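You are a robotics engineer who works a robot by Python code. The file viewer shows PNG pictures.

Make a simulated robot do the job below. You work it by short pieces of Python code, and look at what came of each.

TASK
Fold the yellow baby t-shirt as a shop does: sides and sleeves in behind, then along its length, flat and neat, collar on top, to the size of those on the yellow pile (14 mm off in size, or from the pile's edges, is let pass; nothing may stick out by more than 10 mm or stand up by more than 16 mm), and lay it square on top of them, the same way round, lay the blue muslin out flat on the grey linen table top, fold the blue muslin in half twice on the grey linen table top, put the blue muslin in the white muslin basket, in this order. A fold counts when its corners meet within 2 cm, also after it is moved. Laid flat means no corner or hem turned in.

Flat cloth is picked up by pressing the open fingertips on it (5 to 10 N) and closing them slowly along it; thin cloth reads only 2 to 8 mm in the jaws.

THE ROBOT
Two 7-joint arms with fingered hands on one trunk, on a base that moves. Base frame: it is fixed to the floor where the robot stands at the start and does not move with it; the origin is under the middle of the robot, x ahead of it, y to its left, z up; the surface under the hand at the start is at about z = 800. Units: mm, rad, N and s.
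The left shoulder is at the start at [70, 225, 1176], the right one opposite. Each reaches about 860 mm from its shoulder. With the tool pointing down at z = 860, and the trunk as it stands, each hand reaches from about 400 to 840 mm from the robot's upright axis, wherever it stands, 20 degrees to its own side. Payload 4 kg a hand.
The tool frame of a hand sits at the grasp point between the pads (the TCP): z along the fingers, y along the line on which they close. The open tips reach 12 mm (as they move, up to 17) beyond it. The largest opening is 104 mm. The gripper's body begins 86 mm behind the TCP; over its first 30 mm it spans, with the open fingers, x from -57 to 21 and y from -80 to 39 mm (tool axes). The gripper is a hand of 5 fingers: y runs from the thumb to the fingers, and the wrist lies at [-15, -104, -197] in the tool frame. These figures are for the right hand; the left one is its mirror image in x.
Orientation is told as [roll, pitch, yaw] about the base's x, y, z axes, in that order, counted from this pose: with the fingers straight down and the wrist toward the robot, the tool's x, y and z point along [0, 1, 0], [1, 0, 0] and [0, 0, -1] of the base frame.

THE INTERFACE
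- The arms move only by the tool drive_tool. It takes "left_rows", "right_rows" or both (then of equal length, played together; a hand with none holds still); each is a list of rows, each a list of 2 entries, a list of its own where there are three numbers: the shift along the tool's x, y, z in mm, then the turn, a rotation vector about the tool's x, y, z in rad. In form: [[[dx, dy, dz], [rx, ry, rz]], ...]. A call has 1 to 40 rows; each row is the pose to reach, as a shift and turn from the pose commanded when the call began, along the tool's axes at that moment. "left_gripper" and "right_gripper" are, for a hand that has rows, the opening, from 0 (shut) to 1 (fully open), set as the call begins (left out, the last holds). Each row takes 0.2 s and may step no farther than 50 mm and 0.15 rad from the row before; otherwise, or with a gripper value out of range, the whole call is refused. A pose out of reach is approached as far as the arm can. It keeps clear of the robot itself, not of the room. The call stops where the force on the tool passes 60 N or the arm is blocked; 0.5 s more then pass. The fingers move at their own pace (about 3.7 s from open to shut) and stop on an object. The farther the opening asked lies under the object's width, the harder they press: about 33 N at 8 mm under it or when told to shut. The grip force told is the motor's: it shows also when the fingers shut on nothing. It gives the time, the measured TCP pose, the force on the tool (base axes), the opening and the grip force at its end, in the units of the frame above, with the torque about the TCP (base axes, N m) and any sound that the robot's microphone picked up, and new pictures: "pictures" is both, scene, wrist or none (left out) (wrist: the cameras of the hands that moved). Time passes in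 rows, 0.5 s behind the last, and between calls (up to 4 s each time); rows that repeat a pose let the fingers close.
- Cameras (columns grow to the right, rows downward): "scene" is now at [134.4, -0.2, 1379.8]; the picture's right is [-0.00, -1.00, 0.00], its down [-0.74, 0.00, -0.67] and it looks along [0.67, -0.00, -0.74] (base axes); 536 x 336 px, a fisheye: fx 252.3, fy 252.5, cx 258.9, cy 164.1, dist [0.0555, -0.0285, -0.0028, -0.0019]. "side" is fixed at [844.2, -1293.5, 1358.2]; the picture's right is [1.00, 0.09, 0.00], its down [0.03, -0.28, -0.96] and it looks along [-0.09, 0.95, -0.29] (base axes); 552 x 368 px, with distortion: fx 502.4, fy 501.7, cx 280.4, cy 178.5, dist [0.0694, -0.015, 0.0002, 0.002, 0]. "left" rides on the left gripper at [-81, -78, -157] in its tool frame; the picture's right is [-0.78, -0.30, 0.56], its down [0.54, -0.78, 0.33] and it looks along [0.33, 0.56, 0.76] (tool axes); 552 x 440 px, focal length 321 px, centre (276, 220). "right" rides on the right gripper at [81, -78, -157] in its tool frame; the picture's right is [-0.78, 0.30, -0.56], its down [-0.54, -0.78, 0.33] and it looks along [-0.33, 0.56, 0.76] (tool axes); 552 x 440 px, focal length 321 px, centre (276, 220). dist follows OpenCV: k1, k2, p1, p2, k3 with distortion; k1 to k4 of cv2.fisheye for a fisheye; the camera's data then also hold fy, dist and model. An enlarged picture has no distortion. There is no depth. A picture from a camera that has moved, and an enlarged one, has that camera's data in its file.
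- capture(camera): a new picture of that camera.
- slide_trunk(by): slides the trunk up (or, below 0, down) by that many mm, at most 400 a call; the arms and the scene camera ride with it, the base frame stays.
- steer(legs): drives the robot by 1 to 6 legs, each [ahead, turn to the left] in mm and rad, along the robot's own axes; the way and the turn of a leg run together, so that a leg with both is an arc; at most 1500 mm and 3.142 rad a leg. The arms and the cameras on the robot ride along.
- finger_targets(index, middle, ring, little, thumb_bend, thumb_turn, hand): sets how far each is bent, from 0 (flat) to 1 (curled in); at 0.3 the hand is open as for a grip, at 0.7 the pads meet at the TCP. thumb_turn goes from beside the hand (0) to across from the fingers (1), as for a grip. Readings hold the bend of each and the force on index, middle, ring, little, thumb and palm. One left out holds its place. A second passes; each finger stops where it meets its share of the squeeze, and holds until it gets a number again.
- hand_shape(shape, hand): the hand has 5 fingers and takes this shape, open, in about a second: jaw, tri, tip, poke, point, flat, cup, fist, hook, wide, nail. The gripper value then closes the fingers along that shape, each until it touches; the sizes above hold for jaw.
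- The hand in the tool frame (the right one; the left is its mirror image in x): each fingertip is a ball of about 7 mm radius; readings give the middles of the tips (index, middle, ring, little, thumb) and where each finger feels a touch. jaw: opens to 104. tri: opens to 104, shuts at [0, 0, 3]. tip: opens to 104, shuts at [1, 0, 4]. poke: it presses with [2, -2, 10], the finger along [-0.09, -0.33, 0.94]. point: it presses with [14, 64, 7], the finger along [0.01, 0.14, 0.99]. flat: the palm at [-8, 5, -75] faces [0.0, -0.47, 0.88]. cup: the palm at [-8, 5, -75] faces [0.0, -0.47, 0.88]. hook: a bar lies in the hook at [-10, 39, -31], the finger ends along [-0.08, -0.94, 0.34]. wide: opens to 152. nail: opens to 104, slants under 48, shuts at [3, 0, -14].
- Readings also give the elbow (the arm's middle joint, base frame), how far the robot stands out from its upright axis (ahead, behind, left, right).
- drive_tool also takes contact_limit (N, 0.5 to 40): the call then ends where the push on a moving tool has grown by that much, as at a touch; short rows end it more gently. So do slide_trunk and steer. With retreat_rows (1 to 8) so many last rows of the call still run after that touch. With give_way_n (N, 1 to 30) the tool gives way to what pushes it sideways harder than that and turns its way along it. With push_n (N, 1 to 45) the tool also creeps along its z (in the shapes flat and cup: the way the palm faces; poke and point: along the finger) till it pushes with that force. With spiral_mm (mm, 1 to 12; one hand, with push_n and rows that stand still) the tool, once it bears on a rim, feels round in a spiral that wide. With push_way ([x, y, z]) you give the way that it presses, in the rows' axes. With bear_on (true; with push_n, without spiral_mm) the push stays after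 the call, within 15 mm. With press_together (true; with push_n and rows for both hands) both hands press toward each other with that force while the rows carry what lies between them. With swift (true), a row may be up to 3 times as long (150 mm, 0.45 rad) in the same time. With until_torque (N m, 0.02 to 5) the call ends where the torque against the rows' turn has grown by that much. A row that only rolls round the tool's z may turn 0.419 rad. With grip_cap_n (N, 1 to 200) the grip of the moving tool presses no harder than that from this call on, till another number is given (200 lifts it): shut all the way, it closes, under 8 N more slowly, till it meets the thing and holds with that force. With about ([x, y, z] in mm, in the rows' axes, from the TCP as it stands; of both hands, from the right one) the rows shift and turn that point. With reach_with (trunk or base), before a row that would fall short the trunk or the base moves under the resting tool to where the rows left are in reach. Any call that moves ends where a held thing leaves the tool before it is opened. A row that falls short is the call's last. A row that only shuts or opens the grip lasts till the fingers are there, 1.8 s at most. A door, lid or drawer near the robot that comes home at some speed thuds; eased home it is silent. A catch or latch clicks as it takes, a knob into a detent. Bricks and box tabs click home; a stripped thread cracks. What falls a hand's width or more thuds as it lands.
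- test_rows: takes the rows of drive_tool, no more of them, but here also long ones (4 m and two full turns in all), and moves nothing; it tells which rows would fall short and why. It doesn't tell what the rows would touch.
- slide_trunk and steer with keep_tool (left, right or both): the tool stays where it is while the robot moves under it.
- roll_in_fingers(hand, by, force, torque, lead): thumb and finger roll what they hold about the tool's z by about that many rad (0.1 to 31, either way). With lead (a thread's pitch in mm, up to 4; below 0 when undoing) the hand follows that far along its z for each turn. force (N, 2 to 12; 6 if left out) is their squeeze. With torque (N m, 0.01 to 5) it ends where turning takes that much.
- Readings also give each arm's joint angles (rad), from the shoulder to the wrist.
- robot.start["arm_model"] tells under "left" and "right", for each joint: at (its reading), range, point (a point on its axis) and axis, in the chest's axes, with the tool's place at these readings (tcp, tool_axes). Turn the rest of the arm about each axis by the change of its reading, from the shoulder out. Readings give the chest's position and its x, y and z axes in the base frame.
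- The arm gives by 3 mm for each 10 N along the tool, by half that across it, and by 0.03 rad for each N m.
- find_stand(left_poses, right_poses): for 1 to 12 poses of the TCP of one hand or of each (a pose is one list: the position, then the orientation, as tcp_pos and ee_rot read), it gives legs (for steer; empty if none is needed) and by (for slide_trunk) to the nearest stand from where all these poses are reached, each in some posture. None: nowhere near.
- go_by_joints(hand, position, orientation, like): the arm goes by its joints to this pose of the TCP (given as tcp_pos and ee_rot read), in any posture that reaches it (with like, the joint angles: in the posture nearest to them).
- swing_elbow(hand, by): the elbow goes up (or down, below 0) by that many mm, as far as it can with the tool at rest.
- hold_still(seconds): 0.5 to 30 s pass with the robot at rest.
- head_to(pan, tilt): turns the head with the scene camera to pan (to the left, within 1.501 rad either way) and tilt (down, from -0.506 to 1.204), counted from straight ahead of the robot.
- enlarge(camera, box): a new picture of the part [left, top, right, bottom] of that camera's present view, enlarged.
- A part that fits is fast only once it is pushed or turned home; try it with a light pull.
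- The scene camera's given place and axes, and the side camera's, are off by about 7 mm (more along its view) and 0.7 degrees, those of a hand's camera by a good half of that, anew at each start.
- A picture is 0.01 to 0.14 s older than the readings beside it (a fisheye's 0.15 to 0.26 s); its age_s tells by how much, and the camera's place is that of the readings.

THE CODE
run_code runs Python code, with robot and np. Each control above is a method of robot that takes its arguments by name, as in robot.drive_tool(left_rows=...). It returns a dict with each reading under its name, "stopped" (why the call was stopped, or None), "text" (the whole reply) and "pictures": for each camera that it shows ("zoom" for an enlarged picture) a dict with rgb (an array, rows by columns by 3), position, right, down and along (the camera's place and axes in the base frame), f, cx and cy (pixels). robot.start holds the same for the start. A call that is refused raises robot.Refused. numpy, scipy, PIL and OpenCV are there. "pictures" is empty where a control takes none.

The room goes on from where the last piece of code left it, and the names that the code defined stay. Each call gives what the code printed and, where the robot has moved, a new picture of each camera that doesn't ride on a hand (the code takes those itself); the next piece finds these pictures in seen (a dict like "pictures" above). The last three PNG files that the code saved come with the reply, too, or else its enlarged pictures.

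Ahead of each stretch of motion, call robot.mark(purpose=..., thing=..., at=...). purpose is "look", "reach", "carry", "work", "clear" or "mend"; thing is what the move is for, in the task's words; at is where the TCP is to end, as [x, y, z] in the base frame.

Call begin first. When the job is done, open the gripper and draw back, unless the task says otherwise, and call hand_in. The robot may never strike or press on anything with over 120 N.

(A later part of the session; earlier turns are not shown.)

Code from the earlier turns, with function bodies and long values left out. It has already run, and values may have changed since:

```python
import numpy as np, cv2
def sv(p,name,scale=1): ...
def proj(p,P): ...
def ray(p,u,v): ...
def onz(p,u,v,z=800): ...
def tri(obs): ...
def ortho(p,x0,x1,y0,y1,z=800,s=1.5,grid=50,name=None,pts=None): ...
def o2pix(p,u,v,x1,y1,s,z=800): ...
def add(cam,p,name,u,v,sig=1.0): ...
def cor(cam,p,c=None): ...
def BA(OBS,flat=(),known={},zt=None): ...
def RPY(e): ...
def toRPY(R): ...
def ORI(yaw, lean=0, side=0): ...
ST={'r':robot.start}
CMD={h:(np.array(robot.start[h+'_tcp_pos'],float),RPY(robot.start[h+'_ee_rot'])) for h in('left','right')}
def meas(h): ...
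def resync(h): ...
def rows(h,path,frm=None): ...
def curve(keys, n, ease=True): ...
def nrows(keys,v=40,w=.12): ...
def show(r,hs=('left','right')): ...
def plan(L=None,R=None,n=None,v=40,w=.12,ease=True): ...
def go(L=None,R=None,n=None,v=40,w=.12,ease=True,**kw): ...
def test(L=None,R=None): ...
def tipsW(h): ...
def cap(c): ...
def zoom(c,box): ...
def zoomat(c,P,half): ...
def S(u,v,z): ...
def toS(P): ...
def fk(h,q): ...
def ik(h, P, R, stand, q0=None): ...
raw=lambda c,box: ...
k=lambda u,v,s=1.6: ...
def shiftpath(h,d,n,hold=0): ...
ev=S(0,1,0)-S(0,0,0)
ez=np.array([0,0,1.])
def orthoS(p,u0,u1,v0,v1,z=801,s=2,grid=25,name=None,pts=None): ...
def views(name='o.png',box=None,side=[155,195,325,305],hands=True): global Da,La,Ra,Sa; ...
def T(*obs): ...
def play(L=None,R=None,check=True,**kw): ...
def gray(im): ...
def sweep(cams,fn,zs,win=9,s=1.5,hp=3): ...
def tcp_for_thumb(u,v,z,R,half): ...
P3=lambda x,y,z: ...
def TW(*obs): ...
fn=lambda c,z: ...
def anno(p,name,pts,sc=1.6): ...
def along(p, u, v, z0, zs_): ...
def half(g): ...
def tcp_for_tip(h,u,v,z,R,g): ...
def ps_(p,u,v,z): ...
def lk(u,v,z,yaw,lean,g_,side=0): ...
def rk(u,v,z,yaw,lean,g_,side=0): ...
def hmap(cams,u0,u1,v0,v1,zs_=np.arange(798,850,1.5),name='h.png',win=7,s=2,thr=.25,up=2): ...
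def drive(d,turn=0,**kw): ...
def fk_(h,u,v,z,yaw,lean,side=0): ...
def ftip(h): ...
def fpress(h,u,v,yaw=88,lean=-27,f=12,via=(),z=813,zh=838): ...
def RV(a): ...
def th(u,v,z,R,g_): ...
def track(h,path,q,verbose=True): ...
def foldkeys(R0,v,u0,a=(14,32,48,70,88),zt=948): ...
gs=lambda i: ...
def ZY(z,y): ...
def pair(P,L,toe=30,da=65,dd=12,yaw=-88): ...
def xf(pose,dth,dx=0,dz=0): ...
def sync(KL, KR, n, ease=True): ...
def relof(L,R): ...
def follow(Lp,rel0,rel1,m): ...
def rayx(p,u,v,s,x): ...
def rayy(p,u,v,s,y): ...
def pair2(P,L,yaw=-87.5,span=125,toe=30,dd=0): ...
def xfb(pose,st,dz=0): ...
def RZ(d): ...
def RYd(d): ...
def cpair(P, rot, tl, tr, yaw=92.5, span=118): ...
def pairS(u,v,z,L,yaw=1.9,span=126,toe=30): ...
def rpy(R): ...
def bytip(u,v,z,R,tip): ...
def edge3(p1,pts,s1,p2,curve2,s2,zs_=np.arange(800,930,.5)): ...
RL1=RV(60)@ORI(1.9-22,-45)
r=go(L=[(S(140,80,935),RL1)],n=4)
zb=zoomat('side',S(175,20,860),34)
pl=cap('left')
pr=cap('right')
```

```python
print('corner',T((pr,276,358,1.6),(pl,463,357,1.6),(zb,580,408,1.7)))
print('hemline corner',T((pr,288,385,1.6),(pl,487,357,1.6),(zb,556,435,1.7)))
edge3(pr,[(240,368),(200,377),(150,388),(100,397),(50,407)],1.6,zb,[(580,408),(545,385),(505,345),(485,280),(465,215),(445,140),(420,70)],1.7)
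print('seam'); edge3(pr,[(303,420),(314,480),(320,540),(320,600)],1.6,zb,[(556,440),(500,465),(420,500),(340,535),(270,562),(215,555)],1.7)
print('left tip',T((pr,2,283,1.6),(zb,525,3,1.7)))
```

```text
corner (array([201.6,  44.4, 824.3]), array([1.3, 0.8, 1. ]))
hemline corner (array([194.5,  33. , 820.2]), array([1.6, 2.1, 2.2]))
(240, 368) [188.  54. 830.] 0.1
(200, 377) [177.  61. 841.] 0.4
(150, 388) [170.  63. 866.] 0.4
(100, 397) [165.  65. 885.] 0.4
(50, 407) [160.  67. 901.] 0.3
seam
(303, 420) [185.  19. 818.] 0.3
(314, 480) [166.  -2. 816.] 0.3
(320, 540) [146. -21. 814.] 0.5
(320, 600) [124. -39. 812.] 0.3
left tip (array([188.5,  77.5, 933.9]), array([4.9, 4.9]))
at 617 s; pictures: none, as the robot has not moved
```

```python
robot.mark(purpose='mend',thing='yellow baby t-shirt: open the hem half toward me',at=[float(x) for x in S(-40,72,885)])
R22=ORI(1.9-22,-45)
KL=[(S(80,76,948),RV(45)@R22),(S(15,74,933),RV(30)@R22),(S(-38,72,890),RV(14)@R22)]
KR=[(S(150,-75,900),RV(55)@ORI(1.9+30,-45)),(S(50,-95,910),RV(30)@ORI(1.9+35,-45)),(S(-30,-90,885),RV(10)@ORI(1.9+40,-45))]
r=go(L=KL,R=KR,n=13); show(r)
zb=zoomat('side',S(40,30,850),50); sv(zb,'b.png',1.7); pl=cap('left'); pr=cap('right'); sv(pr,'c.png',1.6)
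zs=zoomat('scene',S(90,30,820),75); sv(zs,'a.png',1.6)
```

```text
t 620.5 stopped None
  left [415.7, -32.9, 890.8] [-0.1  -0.56 -0.28] F [0.4, -1.3, 3.1] w 0.0 g 13.9 ff [0.0, 0.1, 0.0, 0.0, 0.1, 0.1]
  right [429.7, -194.6, 884.9] [ 0.14 -0.65  0.64] F [-1.3, -1.9, 0.2] w 37.8 g 0.0 ff [0.0, 0.0, 0.0, 0.0, 0.1, 0.1]
t 620.5 stopped None
  left [415.7, -32.9, 890.8] [-0.1  -0.56 -0.28] F [0.4, -1.3, 3.1] w 0.0 g 13.9 ff [0.0, 0.1, 0.0, 0.0, 0.1, 0.1]
  right [429.7, -194.6, 884.9] [ 0.14 -0.65  0.64] F [-1.3, -1.9, 0.2] w 37.8 g 0.0 ff [0.0, 0.0, 0.0, 0.0, 0.1, 0.1]
at 621 s; pictures: scene, side, b.png, c.png, a.png
```

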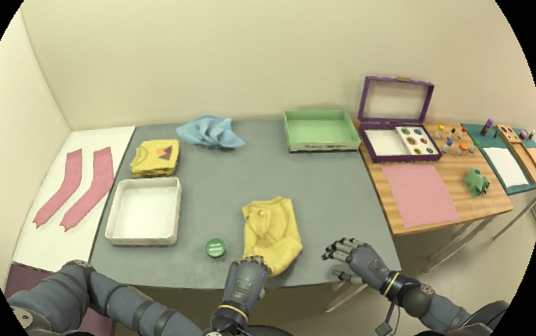

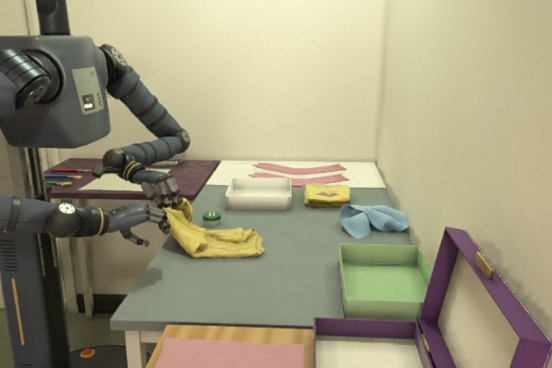

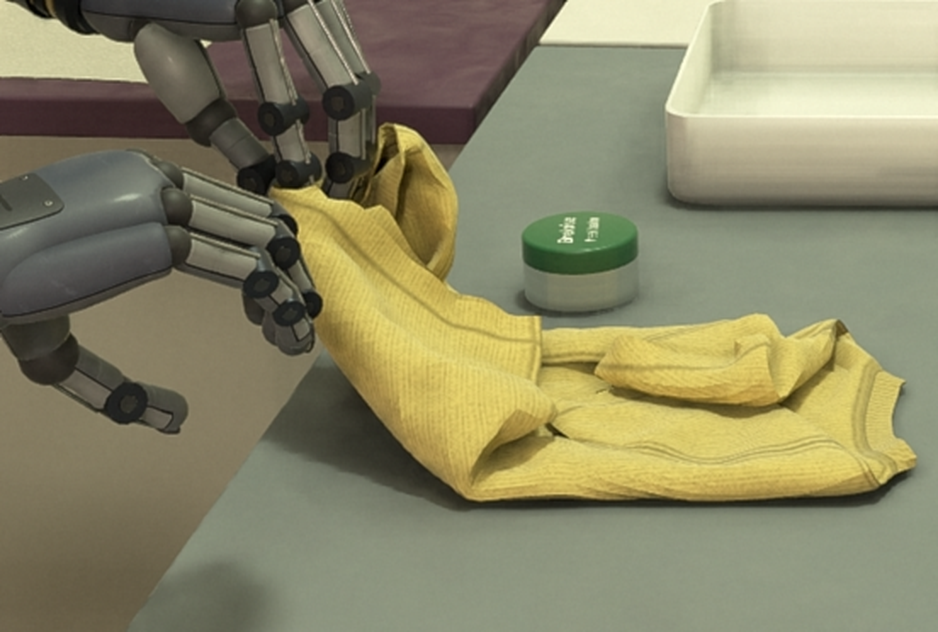

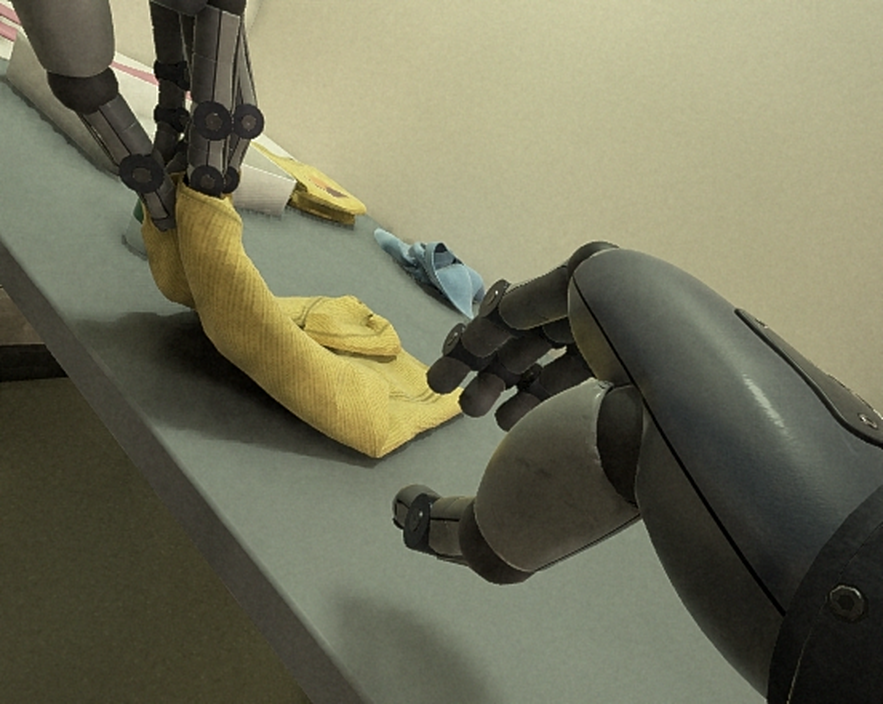

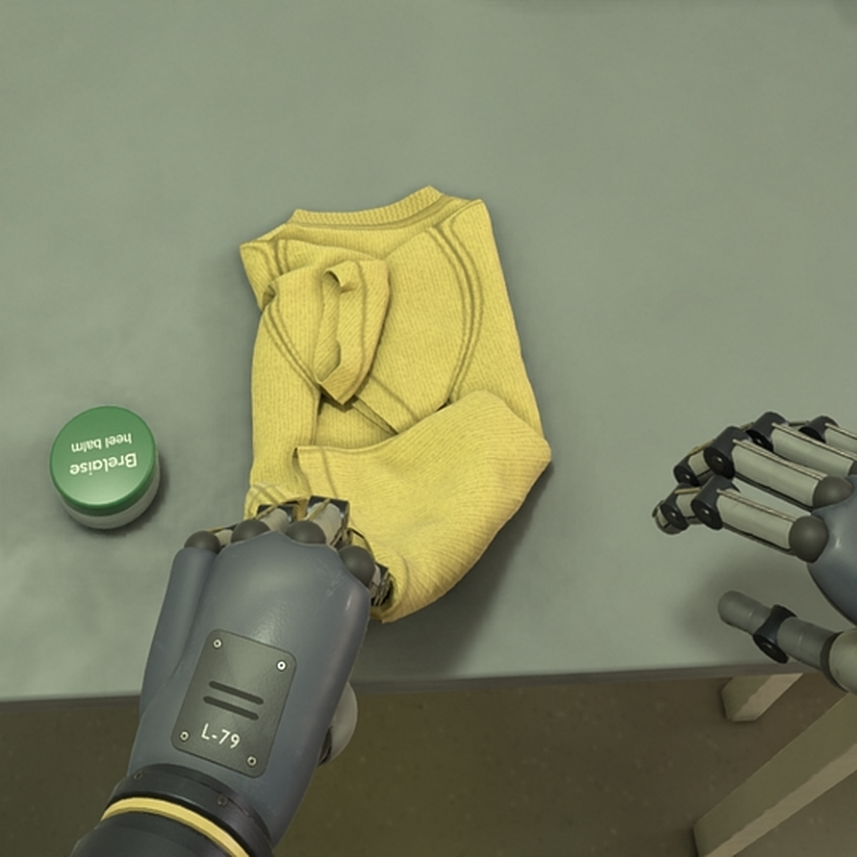

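```python
print('tip',T((zs,297,447,1.6),(zb,541,317,1.7)))
print('hemline at seam',T((zs,314,449,1.6),(zb,541,345,1.7)))
print('seam'); edge3(zs,[(350,449),(385,440),(420,420),(455,402),(490,393)],1.6,zb,[(541,317),(541,350),(537,385),(556,410),(545,430),(500,445)],1.7)
print('hem'); edge3(zs,[(299,465),(302,485)],1.6,zb,[(541,317),(505,315),(460,295),(420,265),(385,208)],1.7)
print('fold corner',T((zs,551,452,1.6),(zb,472,497,1.7),(pr,378,457,1.6)))
print('cuff top',T((zs,335,265,1.6),(zb,765,315,1.7)),'cuff low',T((zs,340,402,1.6),(zb,597,368,1.7)))
orthoS(zs,-110,260,-80,170,z=812,s=2.6,name='a.png')
sv(zoomat('side',S(30,50,840),28),'b.png',1.7); sv(pl,'c.png',1.6)
```

```text
tip (array([ 56.2,  94.5, 824.1]), array([1.5, 1.5]))
hemline at seam (array([ 58.2,  85.3, 814.8]), array([1., 1.]))
seam
(350, 449) [ 60.  65. 805.] 0.7
(385, 440) [ 62.  46. 812.] 5.1
(420, 420) [ 75.  26. 806.] 0.2
(455, 402) [ 80.   7. 816.] 0.3
(490, 393) [ 82. -13. 820.] 0.1
hem
(299, 465) [ 44.  93. 826.] 0.2
(302, 485) [ 31.  92. 832.] 0.3
fold corner (array([ 55.9, -42.9, 803.2]), array([1.7, 1.3, 1.7]))
cuff top (array([158.9,  69.5, 837.2]), array([2.7, 2.7])) cuff low (array([ 85.9,  69.8, 811.2]), array([1.1, 1.1]))
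at 621 s; pictures: a.png, b.png, c.png
```

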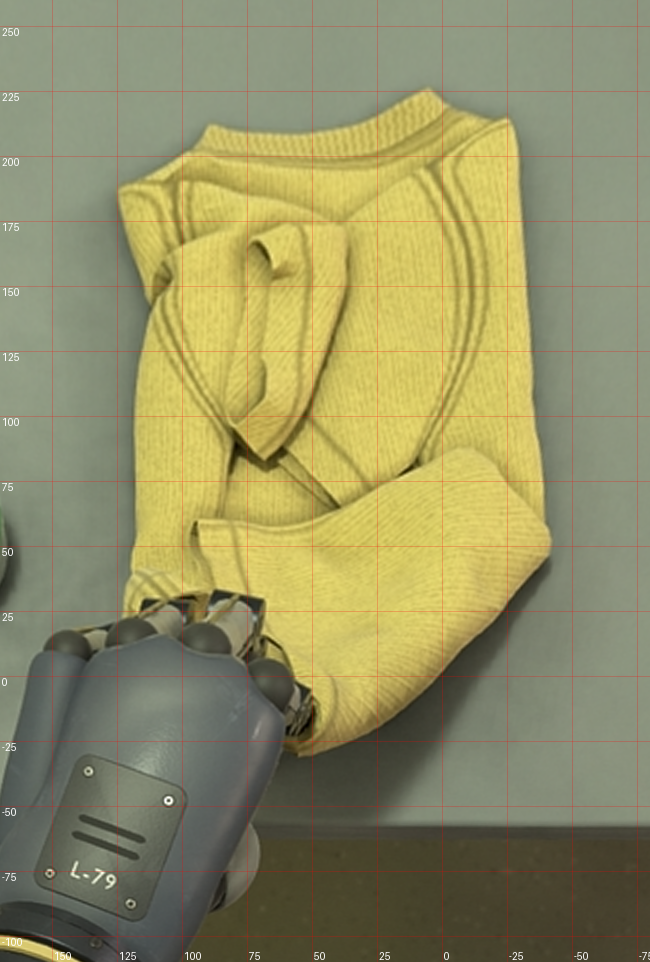

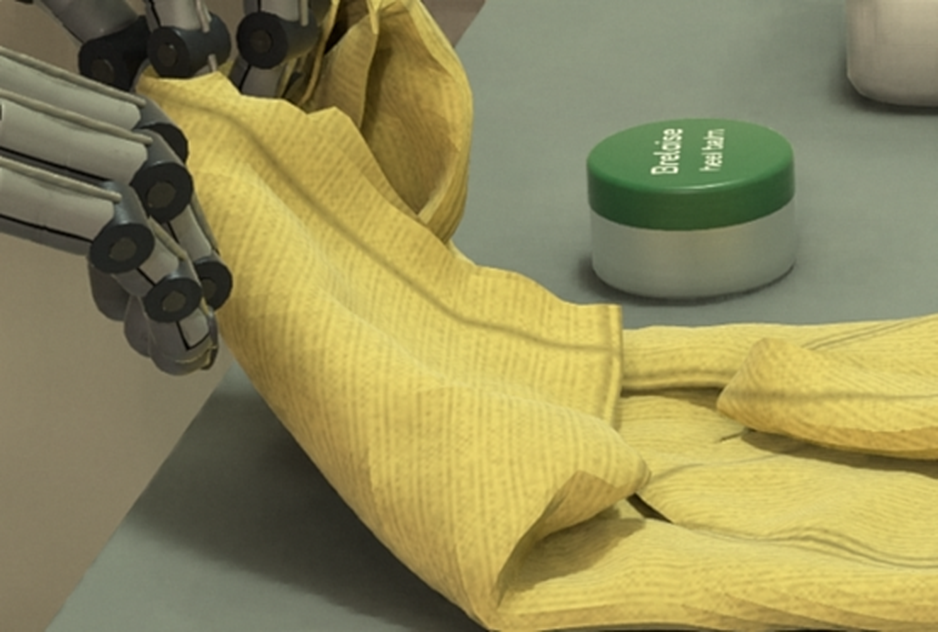

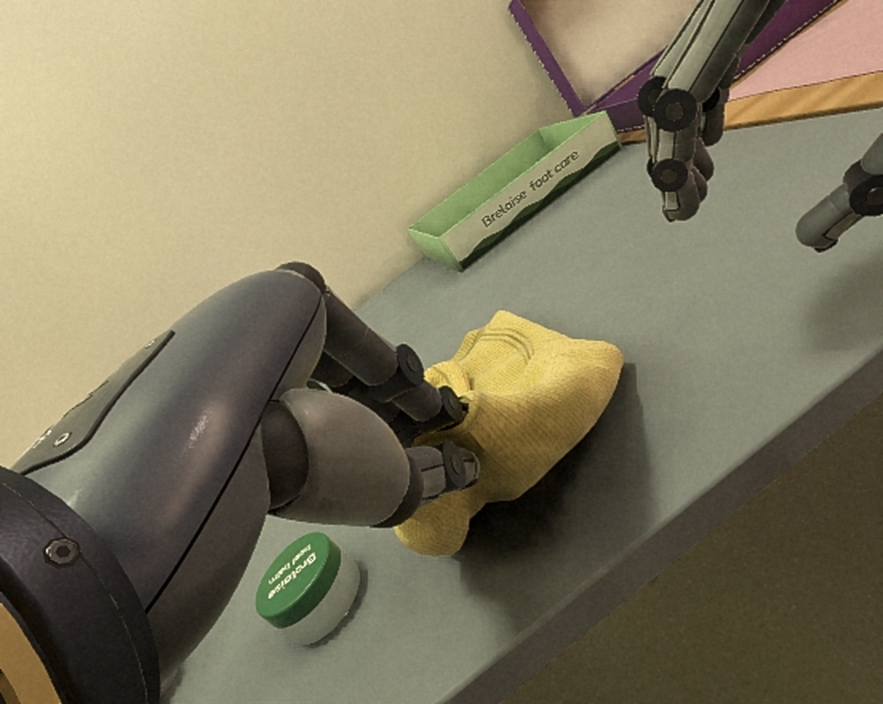

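```python
robot.mark(purpose='mend',thing='yellow baby t-shirt: right corner of the hem',at=[float(x) for x in S(40,88,828)])
RP=ORI(92,22,12)
print(np.round(RP,2))
tr_=np.array(ST['r']['right_fingertips'])
P=S(40,86,831)
print([(np.round(toS(P+RP@t_)).tolist(),round((P+RP@t_)[2])) for t_ in tr_],'cam',toS(P+RP@[81,-78,-157]),(P+RP@[81,-78,-157])[2])
K=[(S(20,-10,900),ORI(65,-8,10)),(S(44,84,875),RP),(P,RP)]
pl_=plan(R=K,v=35); print(len(pl_['R'])); test(**pl_)
```

```text
[[-0.98 -0.11 -0.18]
 [-0.03  0.92 -0.38]
 [ 0.21 -0.37 -0.91]]
[([32.0, 109.0], 819), ([47.0, 108.0], 816), ([66.0, 110.0], 816), ([82.0, 117.0], 822), ([43.0, 61.0], 840)] cam [-2.86601799 72.41805855] 1018.808507177637
18
every row is in reach
right fingertips at the last pose, as now bent (base frame): [[484.0, 6.0, 819.0], [501.0, 6.0, 816.0], [518.0, 9.0, 816.0], [535.0, 16.0, 823.0], [496.0, -41.0, 839.0]]
at 621 s; pictures: scene, side
```

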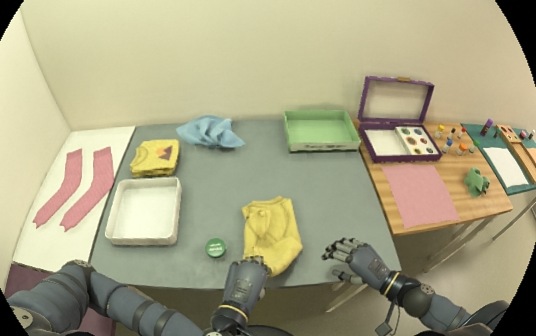

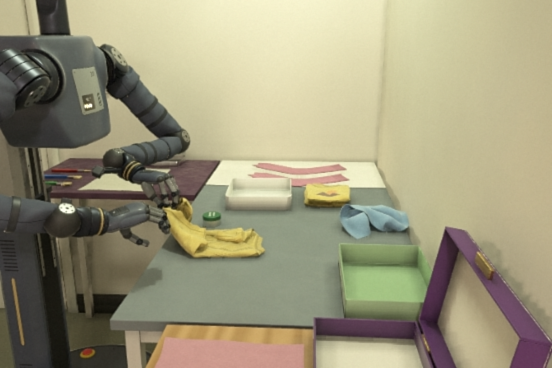

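```python
K=[(S(20,-10,905),ORI(65,-8,10)),(S(58,80,880),RP)]
pl_=plan(L=[(S(-42,72,925),RV(16)@R22)],R=K,v=35)
r=play(**pl_,rg=0.32); show(r)
zb=zoomat('side',S(30,50,850),32); sv(zb,'b.png',1.7); pr=cap('right'); sv(pr,'c.png',1.6)
zs=zoomat('scene',S(40,60,840),45); sv(zs,'a.png',1.6)
```

```text
Traceback (most recent call last):
  File "code247", line 4, in <module>
    r=play(**pl_,rg=0.32); show(r)
  File "code36", line 11, in play
    if 'every row' not in t['text']: raise RuntimeError(t['text'])
                                     ^^^^^^^^^^^^^^^^^^^^^^^^^^^^^
RuntimeError: left hand would fall short: row 15, 16, 17 (row 15: the arm would meet the robot's body; short by 5.0 mm and 0.0 rad; the last pose is in reach with the trunk moved by 50.0 mm; with reach_with the robot looks for a place from which the rows are in reach)
left fingertips at the last pose, as now bent (base frame): [[415.0, -42.0, 925.0], [420.0, -24.0, 923.0], [421.0, -7.0, 923.0], [421.0, 9.0, 932.0], [405.0, -33.0, 918.0]]
right fingertips at the last pose, as now bent (base frame): [[502.0, 1.0, 868.0], [519.0, 1.0, 865.0], [536.0, 4.0, 865.0], [553.0, 11.0, 872.0], [514.0, -46.0, 888.0]]
at 621 s; pictures: scene, side
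```

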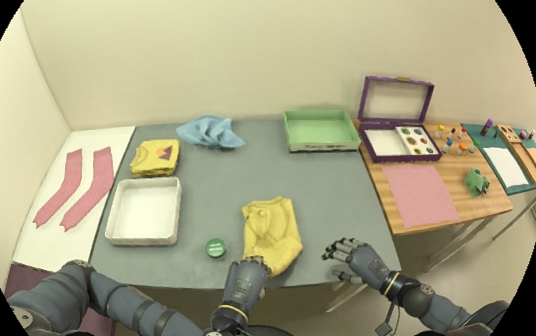

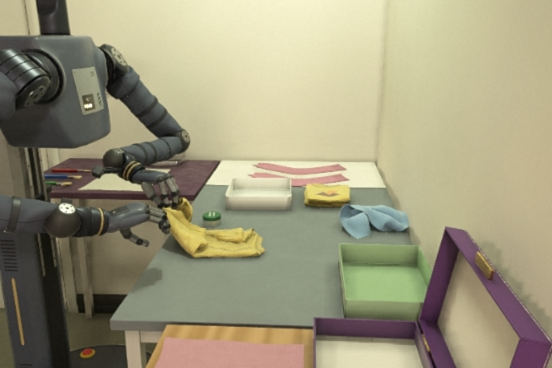

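```python
pl_=plan(L=[(S(-34,73,922),RV(14)@ORI(1.9-30,-45))],R=K,v=35)
r=play(**pl_,rg=0.32); show(r)
zb=zoomat('side',S(30,50,850),32); sv(zb,'b.png',1.7); pr=cap('right'); sv(pr,'c.png',1.6)
zs=zoomat('scene',S(40,60,840),45); sv(zs,'a.png',1.6)
```

```text
t 625.4 stopped None
  left [419.1, -31.8, 922.5] [-0.14 -0.57 -0.4 ] F [-1.1, -1.5, 1.4] w 0.0 g 13.8 ff [0.1, 0.1, 0.1, 0.0, 0.1, 0.0]
  right [511.7, -20.7, 880.2] [0.22 0.37 1.69] F [1.0, -2.2, 1.3] w 33.9 g 0.0 ff [0.0, 0.0, 0.0, 0.0, 0.0, 0.0]
t 625.4 stopped None
  left [419.1, -31.8, 922.5] [-0.14 -0.57 -0.4 ] F [-1.1, -1.5, 1.4] w 0.0 g 13.8 ff [0.1, 0.1, 0.1, 0.0, 0.1, 0.0]
  right [511.7, -20.7, 880.2] [0.22 0.37 1.69] F [1.0, -2.2, 1.3] w 33.9 g 0.0 ff [0.0, 0.0, 0.0, 0.0, 0.0, 0.0]
at 626 s; pictures: scene, side, b.png, c.png, a.png
```

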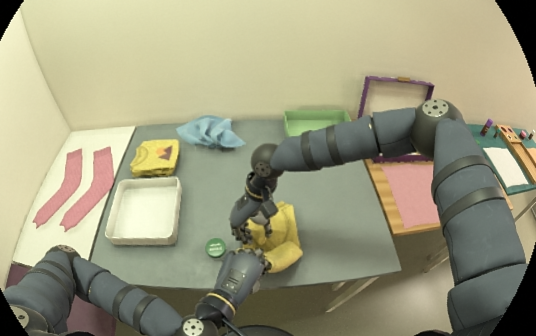

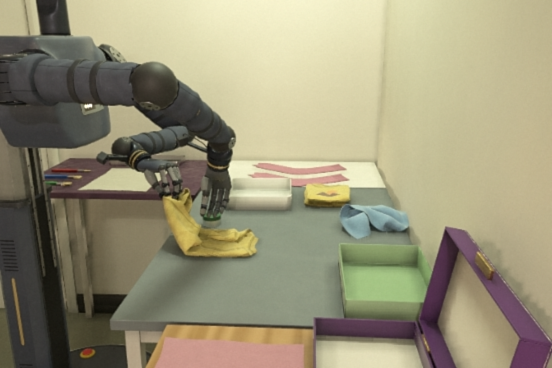

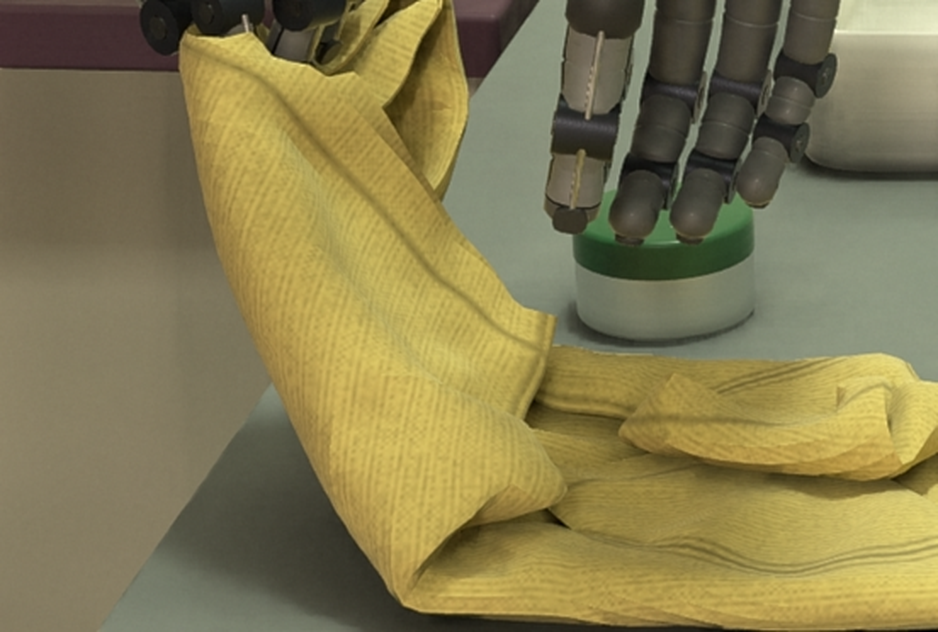

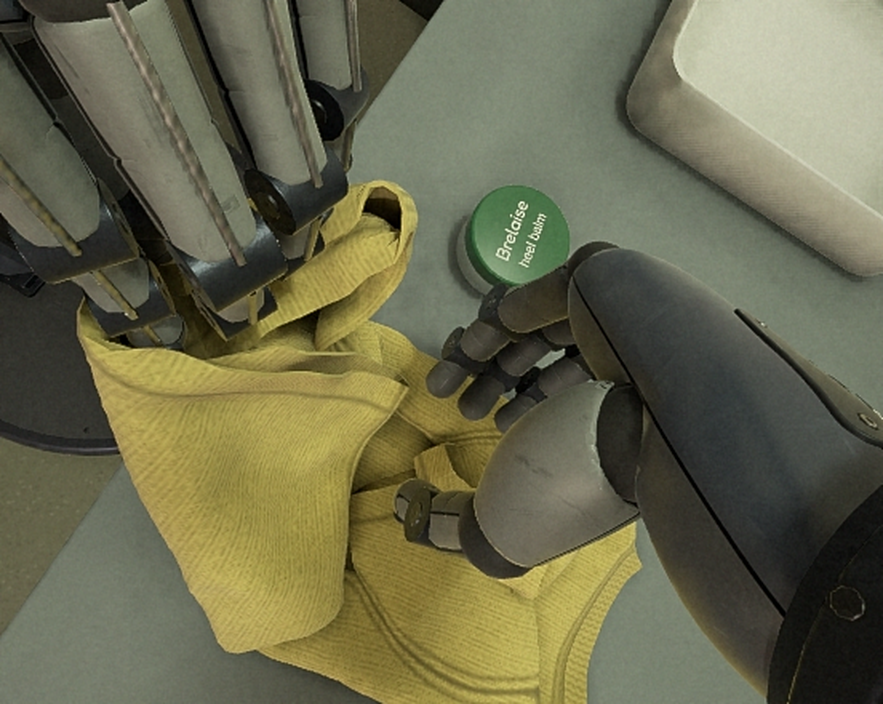

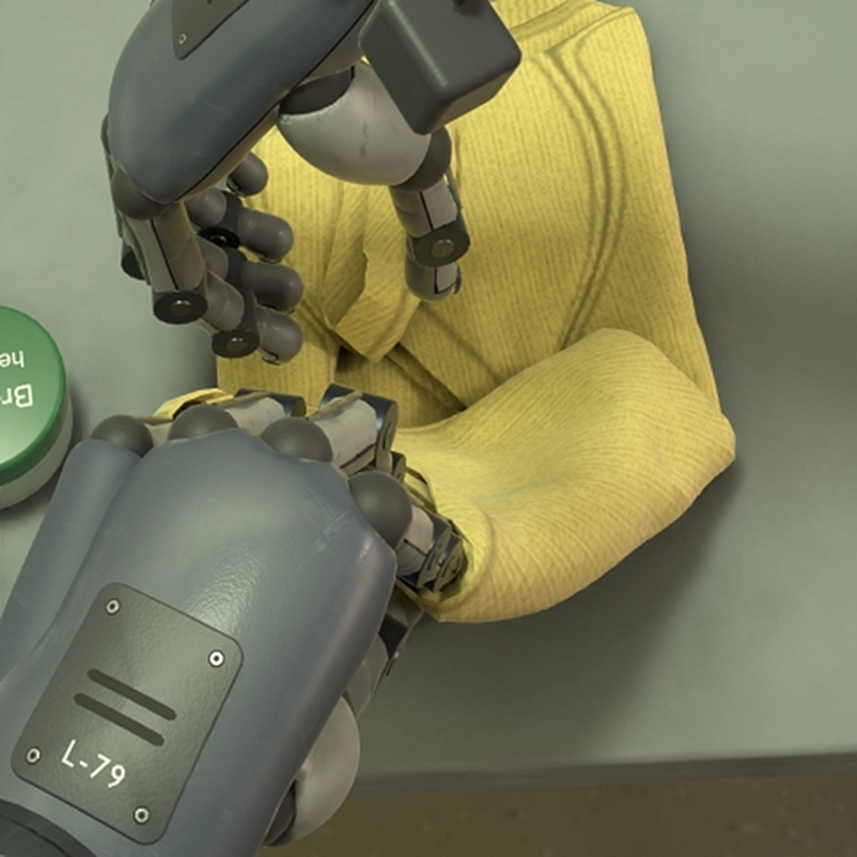

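```python
print('tip',T((pr,408,387,1.6),(zb,555,316,1.7)))
print('hemline at seam',T((pr,385,407,1.6),(zb,546,345,1.7)))
print('hem edge'); edge3(pr,[(380,377),(340,372),(300,371),(260,372)],1.6,zb,[(555,316),(520,305),(490,265),(440,200),(385,110),(355,75)],1.7)
print('hem line'); edge3(pr,[(360,402),(320,398),(280,397)],1.6,zb,[(546,345),(500,332),(450,290),(400,235),(355,170),(310,105)],1.7)
print('seam'); edge3(pr,[(368,435),(355,470),(349,510)],1.6,zb,[(546,345),(537,385),(525,420),(530,440)],1.7)
```

```text
tip (array([ 43.1,  96.4, 832.8]), array([0.9, 0.9]))
hemline at seam (array([ 41. ,  84. , 828.5]), array([2.9, 2.9]))
hem edge
(380, 377) [ 28.  91. 849.] 0.3
(340, 372) [ 13.  82. 880.] 0.3
(300, 371) [  2.  73. 904.] 0.2
(260, 372) [ -6.  67. 914.] 9.2
hem line
(360, 402) [ 26.  79. 840.] 0.2
(320, 398) [ 11.  71. 862.] 0.2
(280, 397) [ -0.  64. 884.] 0.4
seam
(368, 435) [ 39.  69. 812.] 2.7
(355, 470) [ 42.  51. 820.] 6.3
(349, 510) [ 48.  35. 827.] 1.9
at 626 s; pictures: none, as the robot has not moved
```

```python
RP=ORI(96,24,14)
r=go(R=[(S(44,93,858),RP),(S(34,88,841),RP)],n=5); show(r,('right',)); print(tipsW('right').round())
r=play(R=shiftpath('right',-4*ev-1*ez,5,3),rg=0,grip_cap_n=14); show(r)
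zb=zoomat('side',S(30,50,850),32); sv(zb,'b.png',1.7); pr=cap('right'); sv(pr,'c.png',1.6)
```

```text
t 627.3 stopped None
  right [488.2, -14.0, 841.3] [0.27 0.41 1.78] F [2.0, 0.1, 1.3] w 33.9 g 0.0 ff [0.1, 0.0, 0.0, 0.1, 0.0, 0.0]
t 627.3 stopped None
  right [488.2, -14.0, 841.3] [0.27 0.41 1.78] F [2.0, 0.1, 1.3] w 33.9 g 0.0 ff [0.1, 0.0, 0.0, 0.1, 0.0, 0.0]
[[477.   5. 829.]
 [493.   7. 826.]
 [510.   9. 826.]
 [526.  19. 831.]
 [492. -37. 848.]]
t 631.0 stopped None
  right [488.2, -18.1, 840.0] [0.27 0.41 1.78] F [1.9, 0.3, 0.4] w 0.0 g 13.4 ff [0.1, 0.1, 0.0, 0.0, 0.0, 0.1]
t 631.0 stopped None
  left [419.4, -31.7, 922.5] [-0.14 -0.57 -0.4 ] F [-1.4, -1.1, 2.1] w 0.0 g 14.4 ff [0.1, 0.0, 0.0, 0.1, 0.0, 0.1]
  right [488.2, -18.1, 840.0] [0.27 0.41 1.78] F [1.9, 0.3, 0.4] w 0.0 g 13.4 ff [0.1, 0.1, 0.0, 0.0, 0.0, 0.1]
at 633 s; pictures: scene, side, b.png, c.png
```

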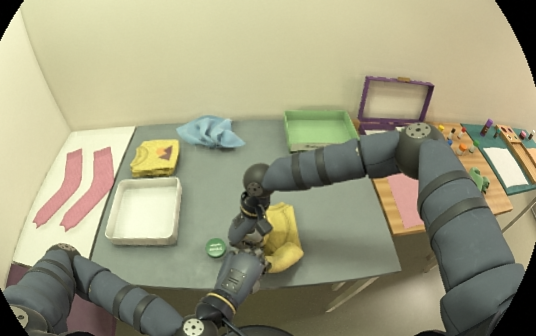

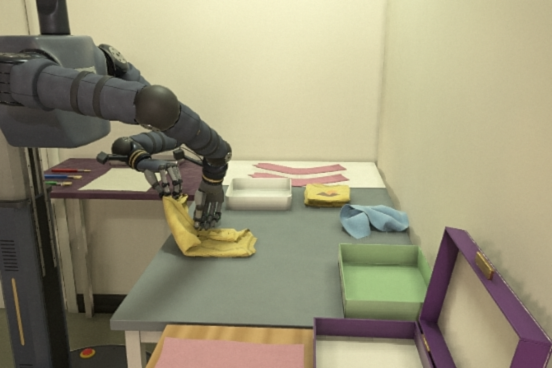

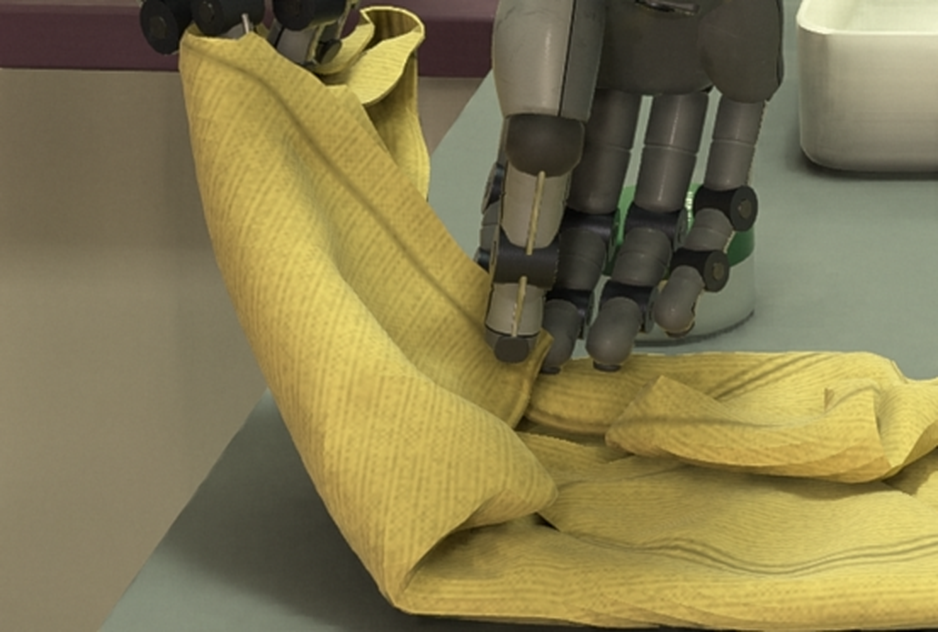

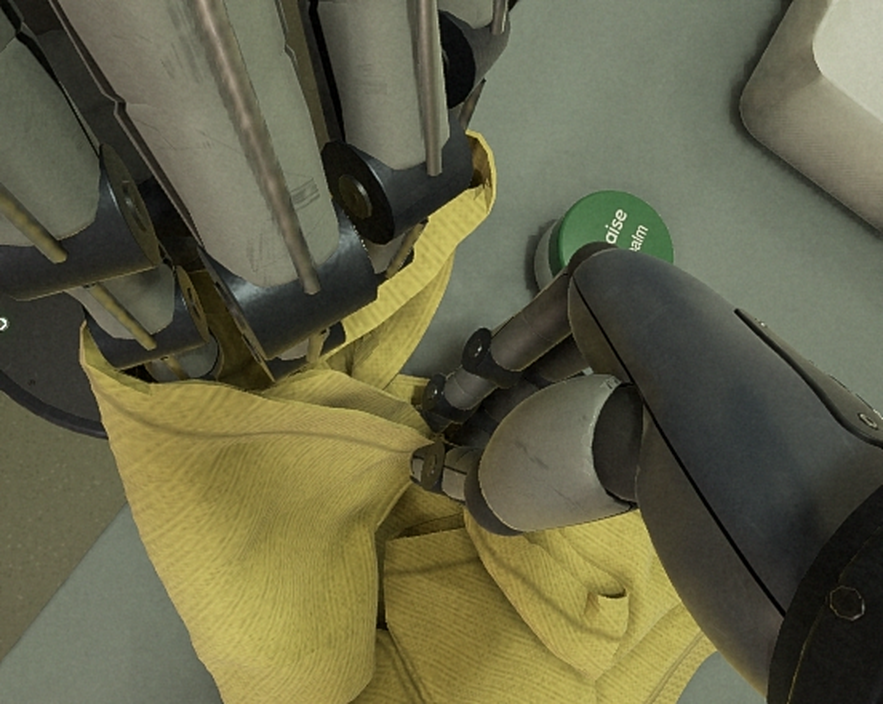

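```python
robot.mark(purpose='mend',thing='yellow baby t-shirt: lay the hem half out with its right flap in',at=[float(x) for x in S(-96,-14,834)])
R30=ORI(1.9-32,-45)
KL=[(S(-42,73,916),RV(11)@R30),(S(-58,73,900),RV(8)@R30),(S(-80,72,868),RV(4)@R30),(S(-96,72,834),R30)]
KR=[(S(32,42,868),ORI(104,20,10)),(S(-8,2,884),ORI(116,16,4)),(S(-62,-14,866),ORI(128,14,-4)),(S(-96,-15,836),ORI(135,14,-10))]
pl_=sync(KL,KR,13); test(**pl_)
```

```text
every row is in reach
left fingertips at the last pose, as now bent (base frame): [[360.0, -45.0, 835.0], [368.0, -27.0, 835.0], [371.0, -11.0, 835.0], [372.0, 5.0, 844.0], [354.0, -34.0, 826.0]]
right fingertips at the last pose, as now bent (base frame): [[355.0, -124.0, 830.0], [370.0, -113.0, 833.0], [381.0, -102.0, 841.0], [387.0, -89.0, 854.0], [369.0, -127.0, 835.0]]
at 633 s; pictures: scene, side
```

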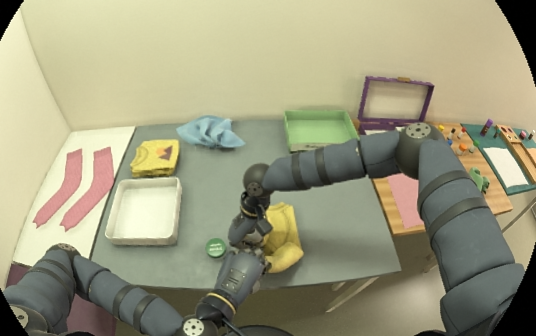

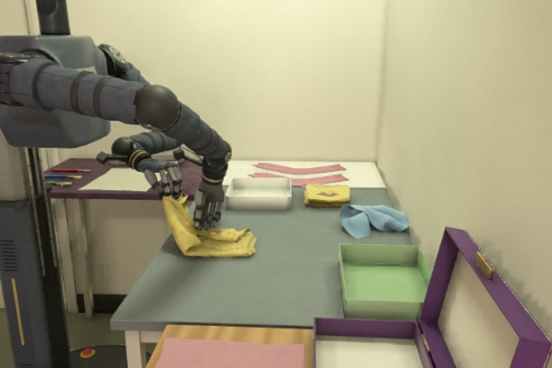

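```python
r=play(**pl_); show(r)
zb=zoomat('side',S(20,30,820),50); sv(zb,'b.png',1.7); pl=cap('left'); sv(pl,'c.png',1.6)
zs=zoomat('scene',S(50,30,820),80); orthoS(zs,-130,240,-90,170,z=812,s=2.5,name='a.png')
```

```text
t 636.1 stopped None
  left [357.4, -34.7, 834.1] [-0.01 -0.78 -0.52] F [-0.6, -1.6, 2.5] w 0.0 g 14.1 ff [0.0, 0.1, 0.1, 0.1, 0.0, 0.1]
  right [361.4, -121.1, 836.3] [-0.18  0.24  2.31] F [0.7, 0.0, 0.2] w 0.0 g 13.9 ff [0.0, 0.1, 0.0, 0.0, 0.0, 0.0]
t 636.1 stopped None
  left [357.4, -34.7, 834.1] [-0.01 -0.78 -0.52] F [-0.6, -1.6, 2.5] w 0.0 g 14.1 ff [0.0, 0.1, 0.1, 0.1, 0.0, 0.1]
  right [361.4, -121.1, 836.3] [-0.18  0.24  2.31] F [0.7, 0.0, 0.2] w 0.0 g 13.9 ff [0.0, 0.1, 0.0, 0.0, 0.0, 0.0]
at 636 s; pictures: scene, side, b.png, c.png, a.png
```

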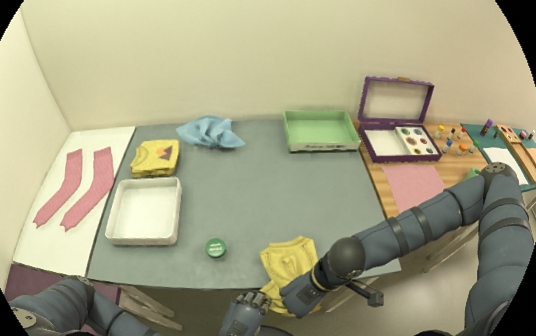

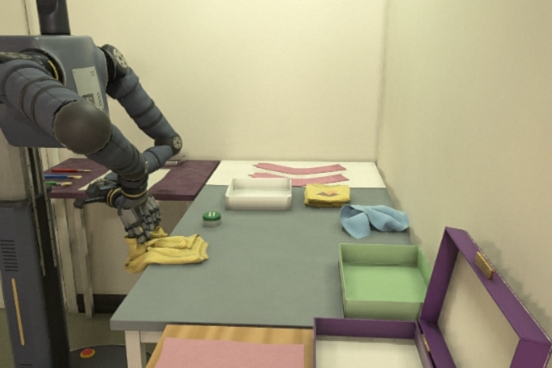

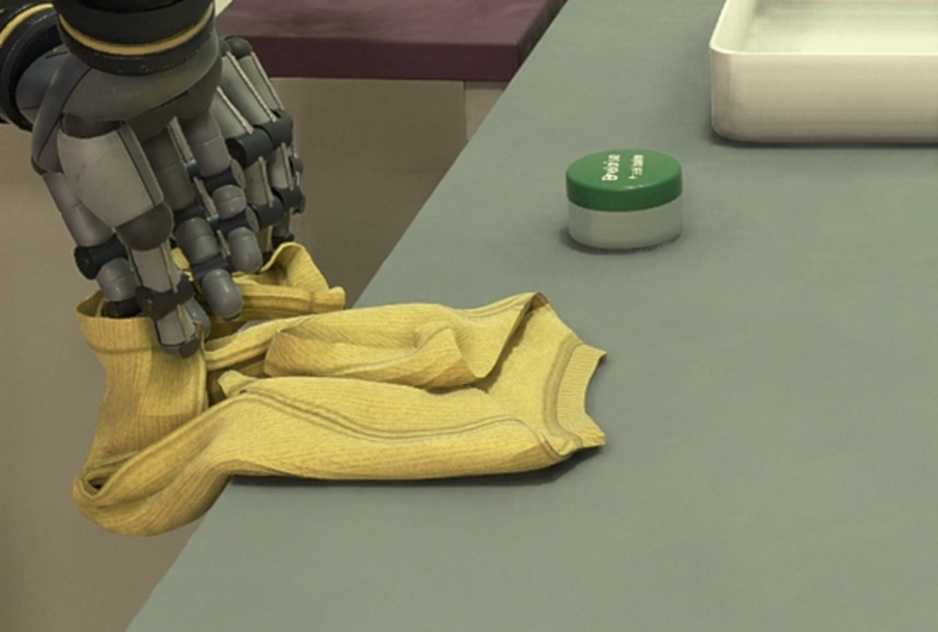

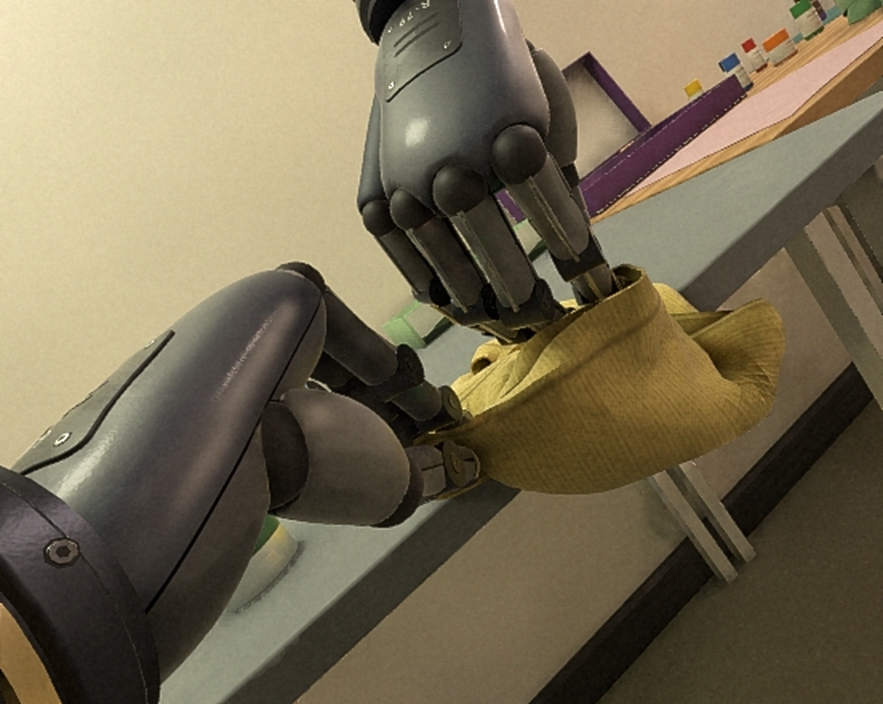

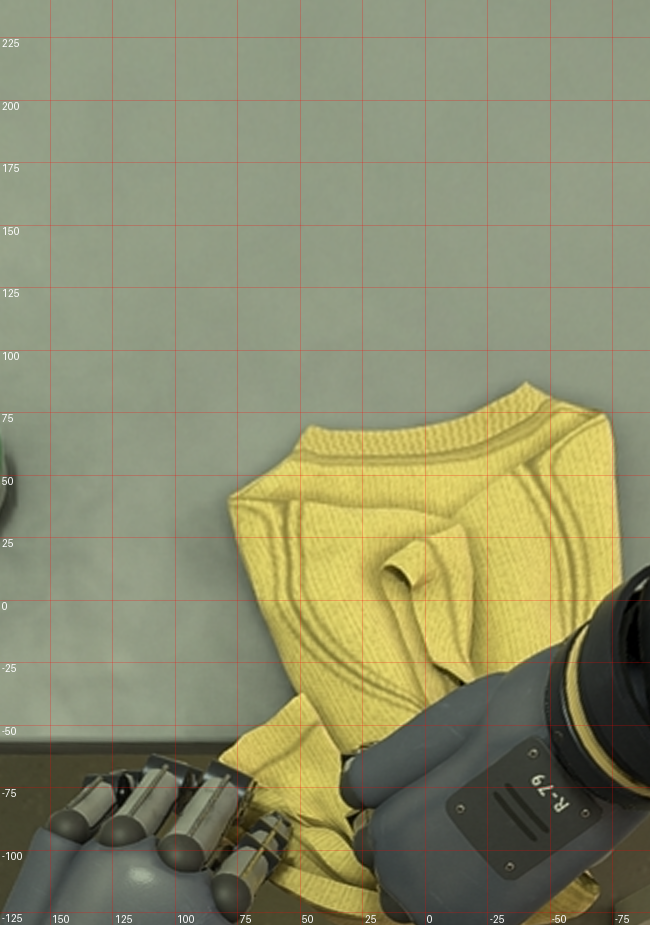

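```python
robot.mark(purpose='mend',thing='yellow baby t-shirt: slide the print half back from the table edge',at=[float(x) for x in fk_('right',25,70,820,100,-27)[0]])
r=play(R=shiftpath('right',-3*ev,3),rg=0.25); show(r)
p0,R0=CMD['right']
r=go(R=[(p0+30*ez-8*ev,R0),(S(-45,-45,900),ORI(112,0,-4))],n=7,rg=0.3); show(r)
print(r['right_joint angles'])
zb=zoomat('side',S(-30,30,810),50); sv(zb,'b.png',1.7); pl=cap('left'); sv(pl,'c.png',1.6)
zs=zoomat('scene',S(0,20,820),75); orthoS(zs,-130,140,-110,150,z=812,s=2.8,name='a.png')
```

```text
t 637.7 stopped None
  right [361.7, -124.4, 836.2] [-0.18  0.24  2.31] F [0.1, -1.7, 0.3] w 26.9 g 0.1 ff [0.1, 0.0, 0.1, 0.0, 0.0, 0.0]
t 637.7 stopped None
  left [357.0, -35.1, 834.7] [-0.   -0.78 -0.52] F [-0.5, -0.8, 2.4] w 0.0 g 14.7 ff [0.0, 0.1, 0.1, 0.0, 0.0, 0.1]
  right [361.7, -124.4, 836.2] [-0.18  0.24  2.31] F [0.1, -1.7, 0.3] w 26.9 g 0.1 ff [0.1, 0.0, 0.1, 0.0, 0.0, 0.0]
t 640.3 stopped None
  right [413.8, -149.5, 899.8] [-0.08 -0.    1.96] F [-1.3, -1.5, 1.2] w 31.8 g 0.1 ff [0.0, 0.1, 0.1, 0.0, 0.1, 0.0]
t 640.3 stopped None
  left [357.0, -35.0, 834.7] [-0.   -0.78 -0.52] F [-0.4, -0.9, 2.4] w 0.0 g 13.4 ff [0.1, 0.0, 0.1, 0.0, 0.0, 0.0]
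  right [413.8, -149.5, 899.8] [-0.08 -0.    1.96] F [-1.3, -1.5, 1.2] w 31.8 g 0.1 ff [0.0, 0.1, 0.1, 0.0, 0.1, 0.0]
[1.52, 1.011, -2.1, 2.204, 1.758, -0.649, -1.073]
at 640 s; pictures: scene, side, b.png, c.png, a.png
```

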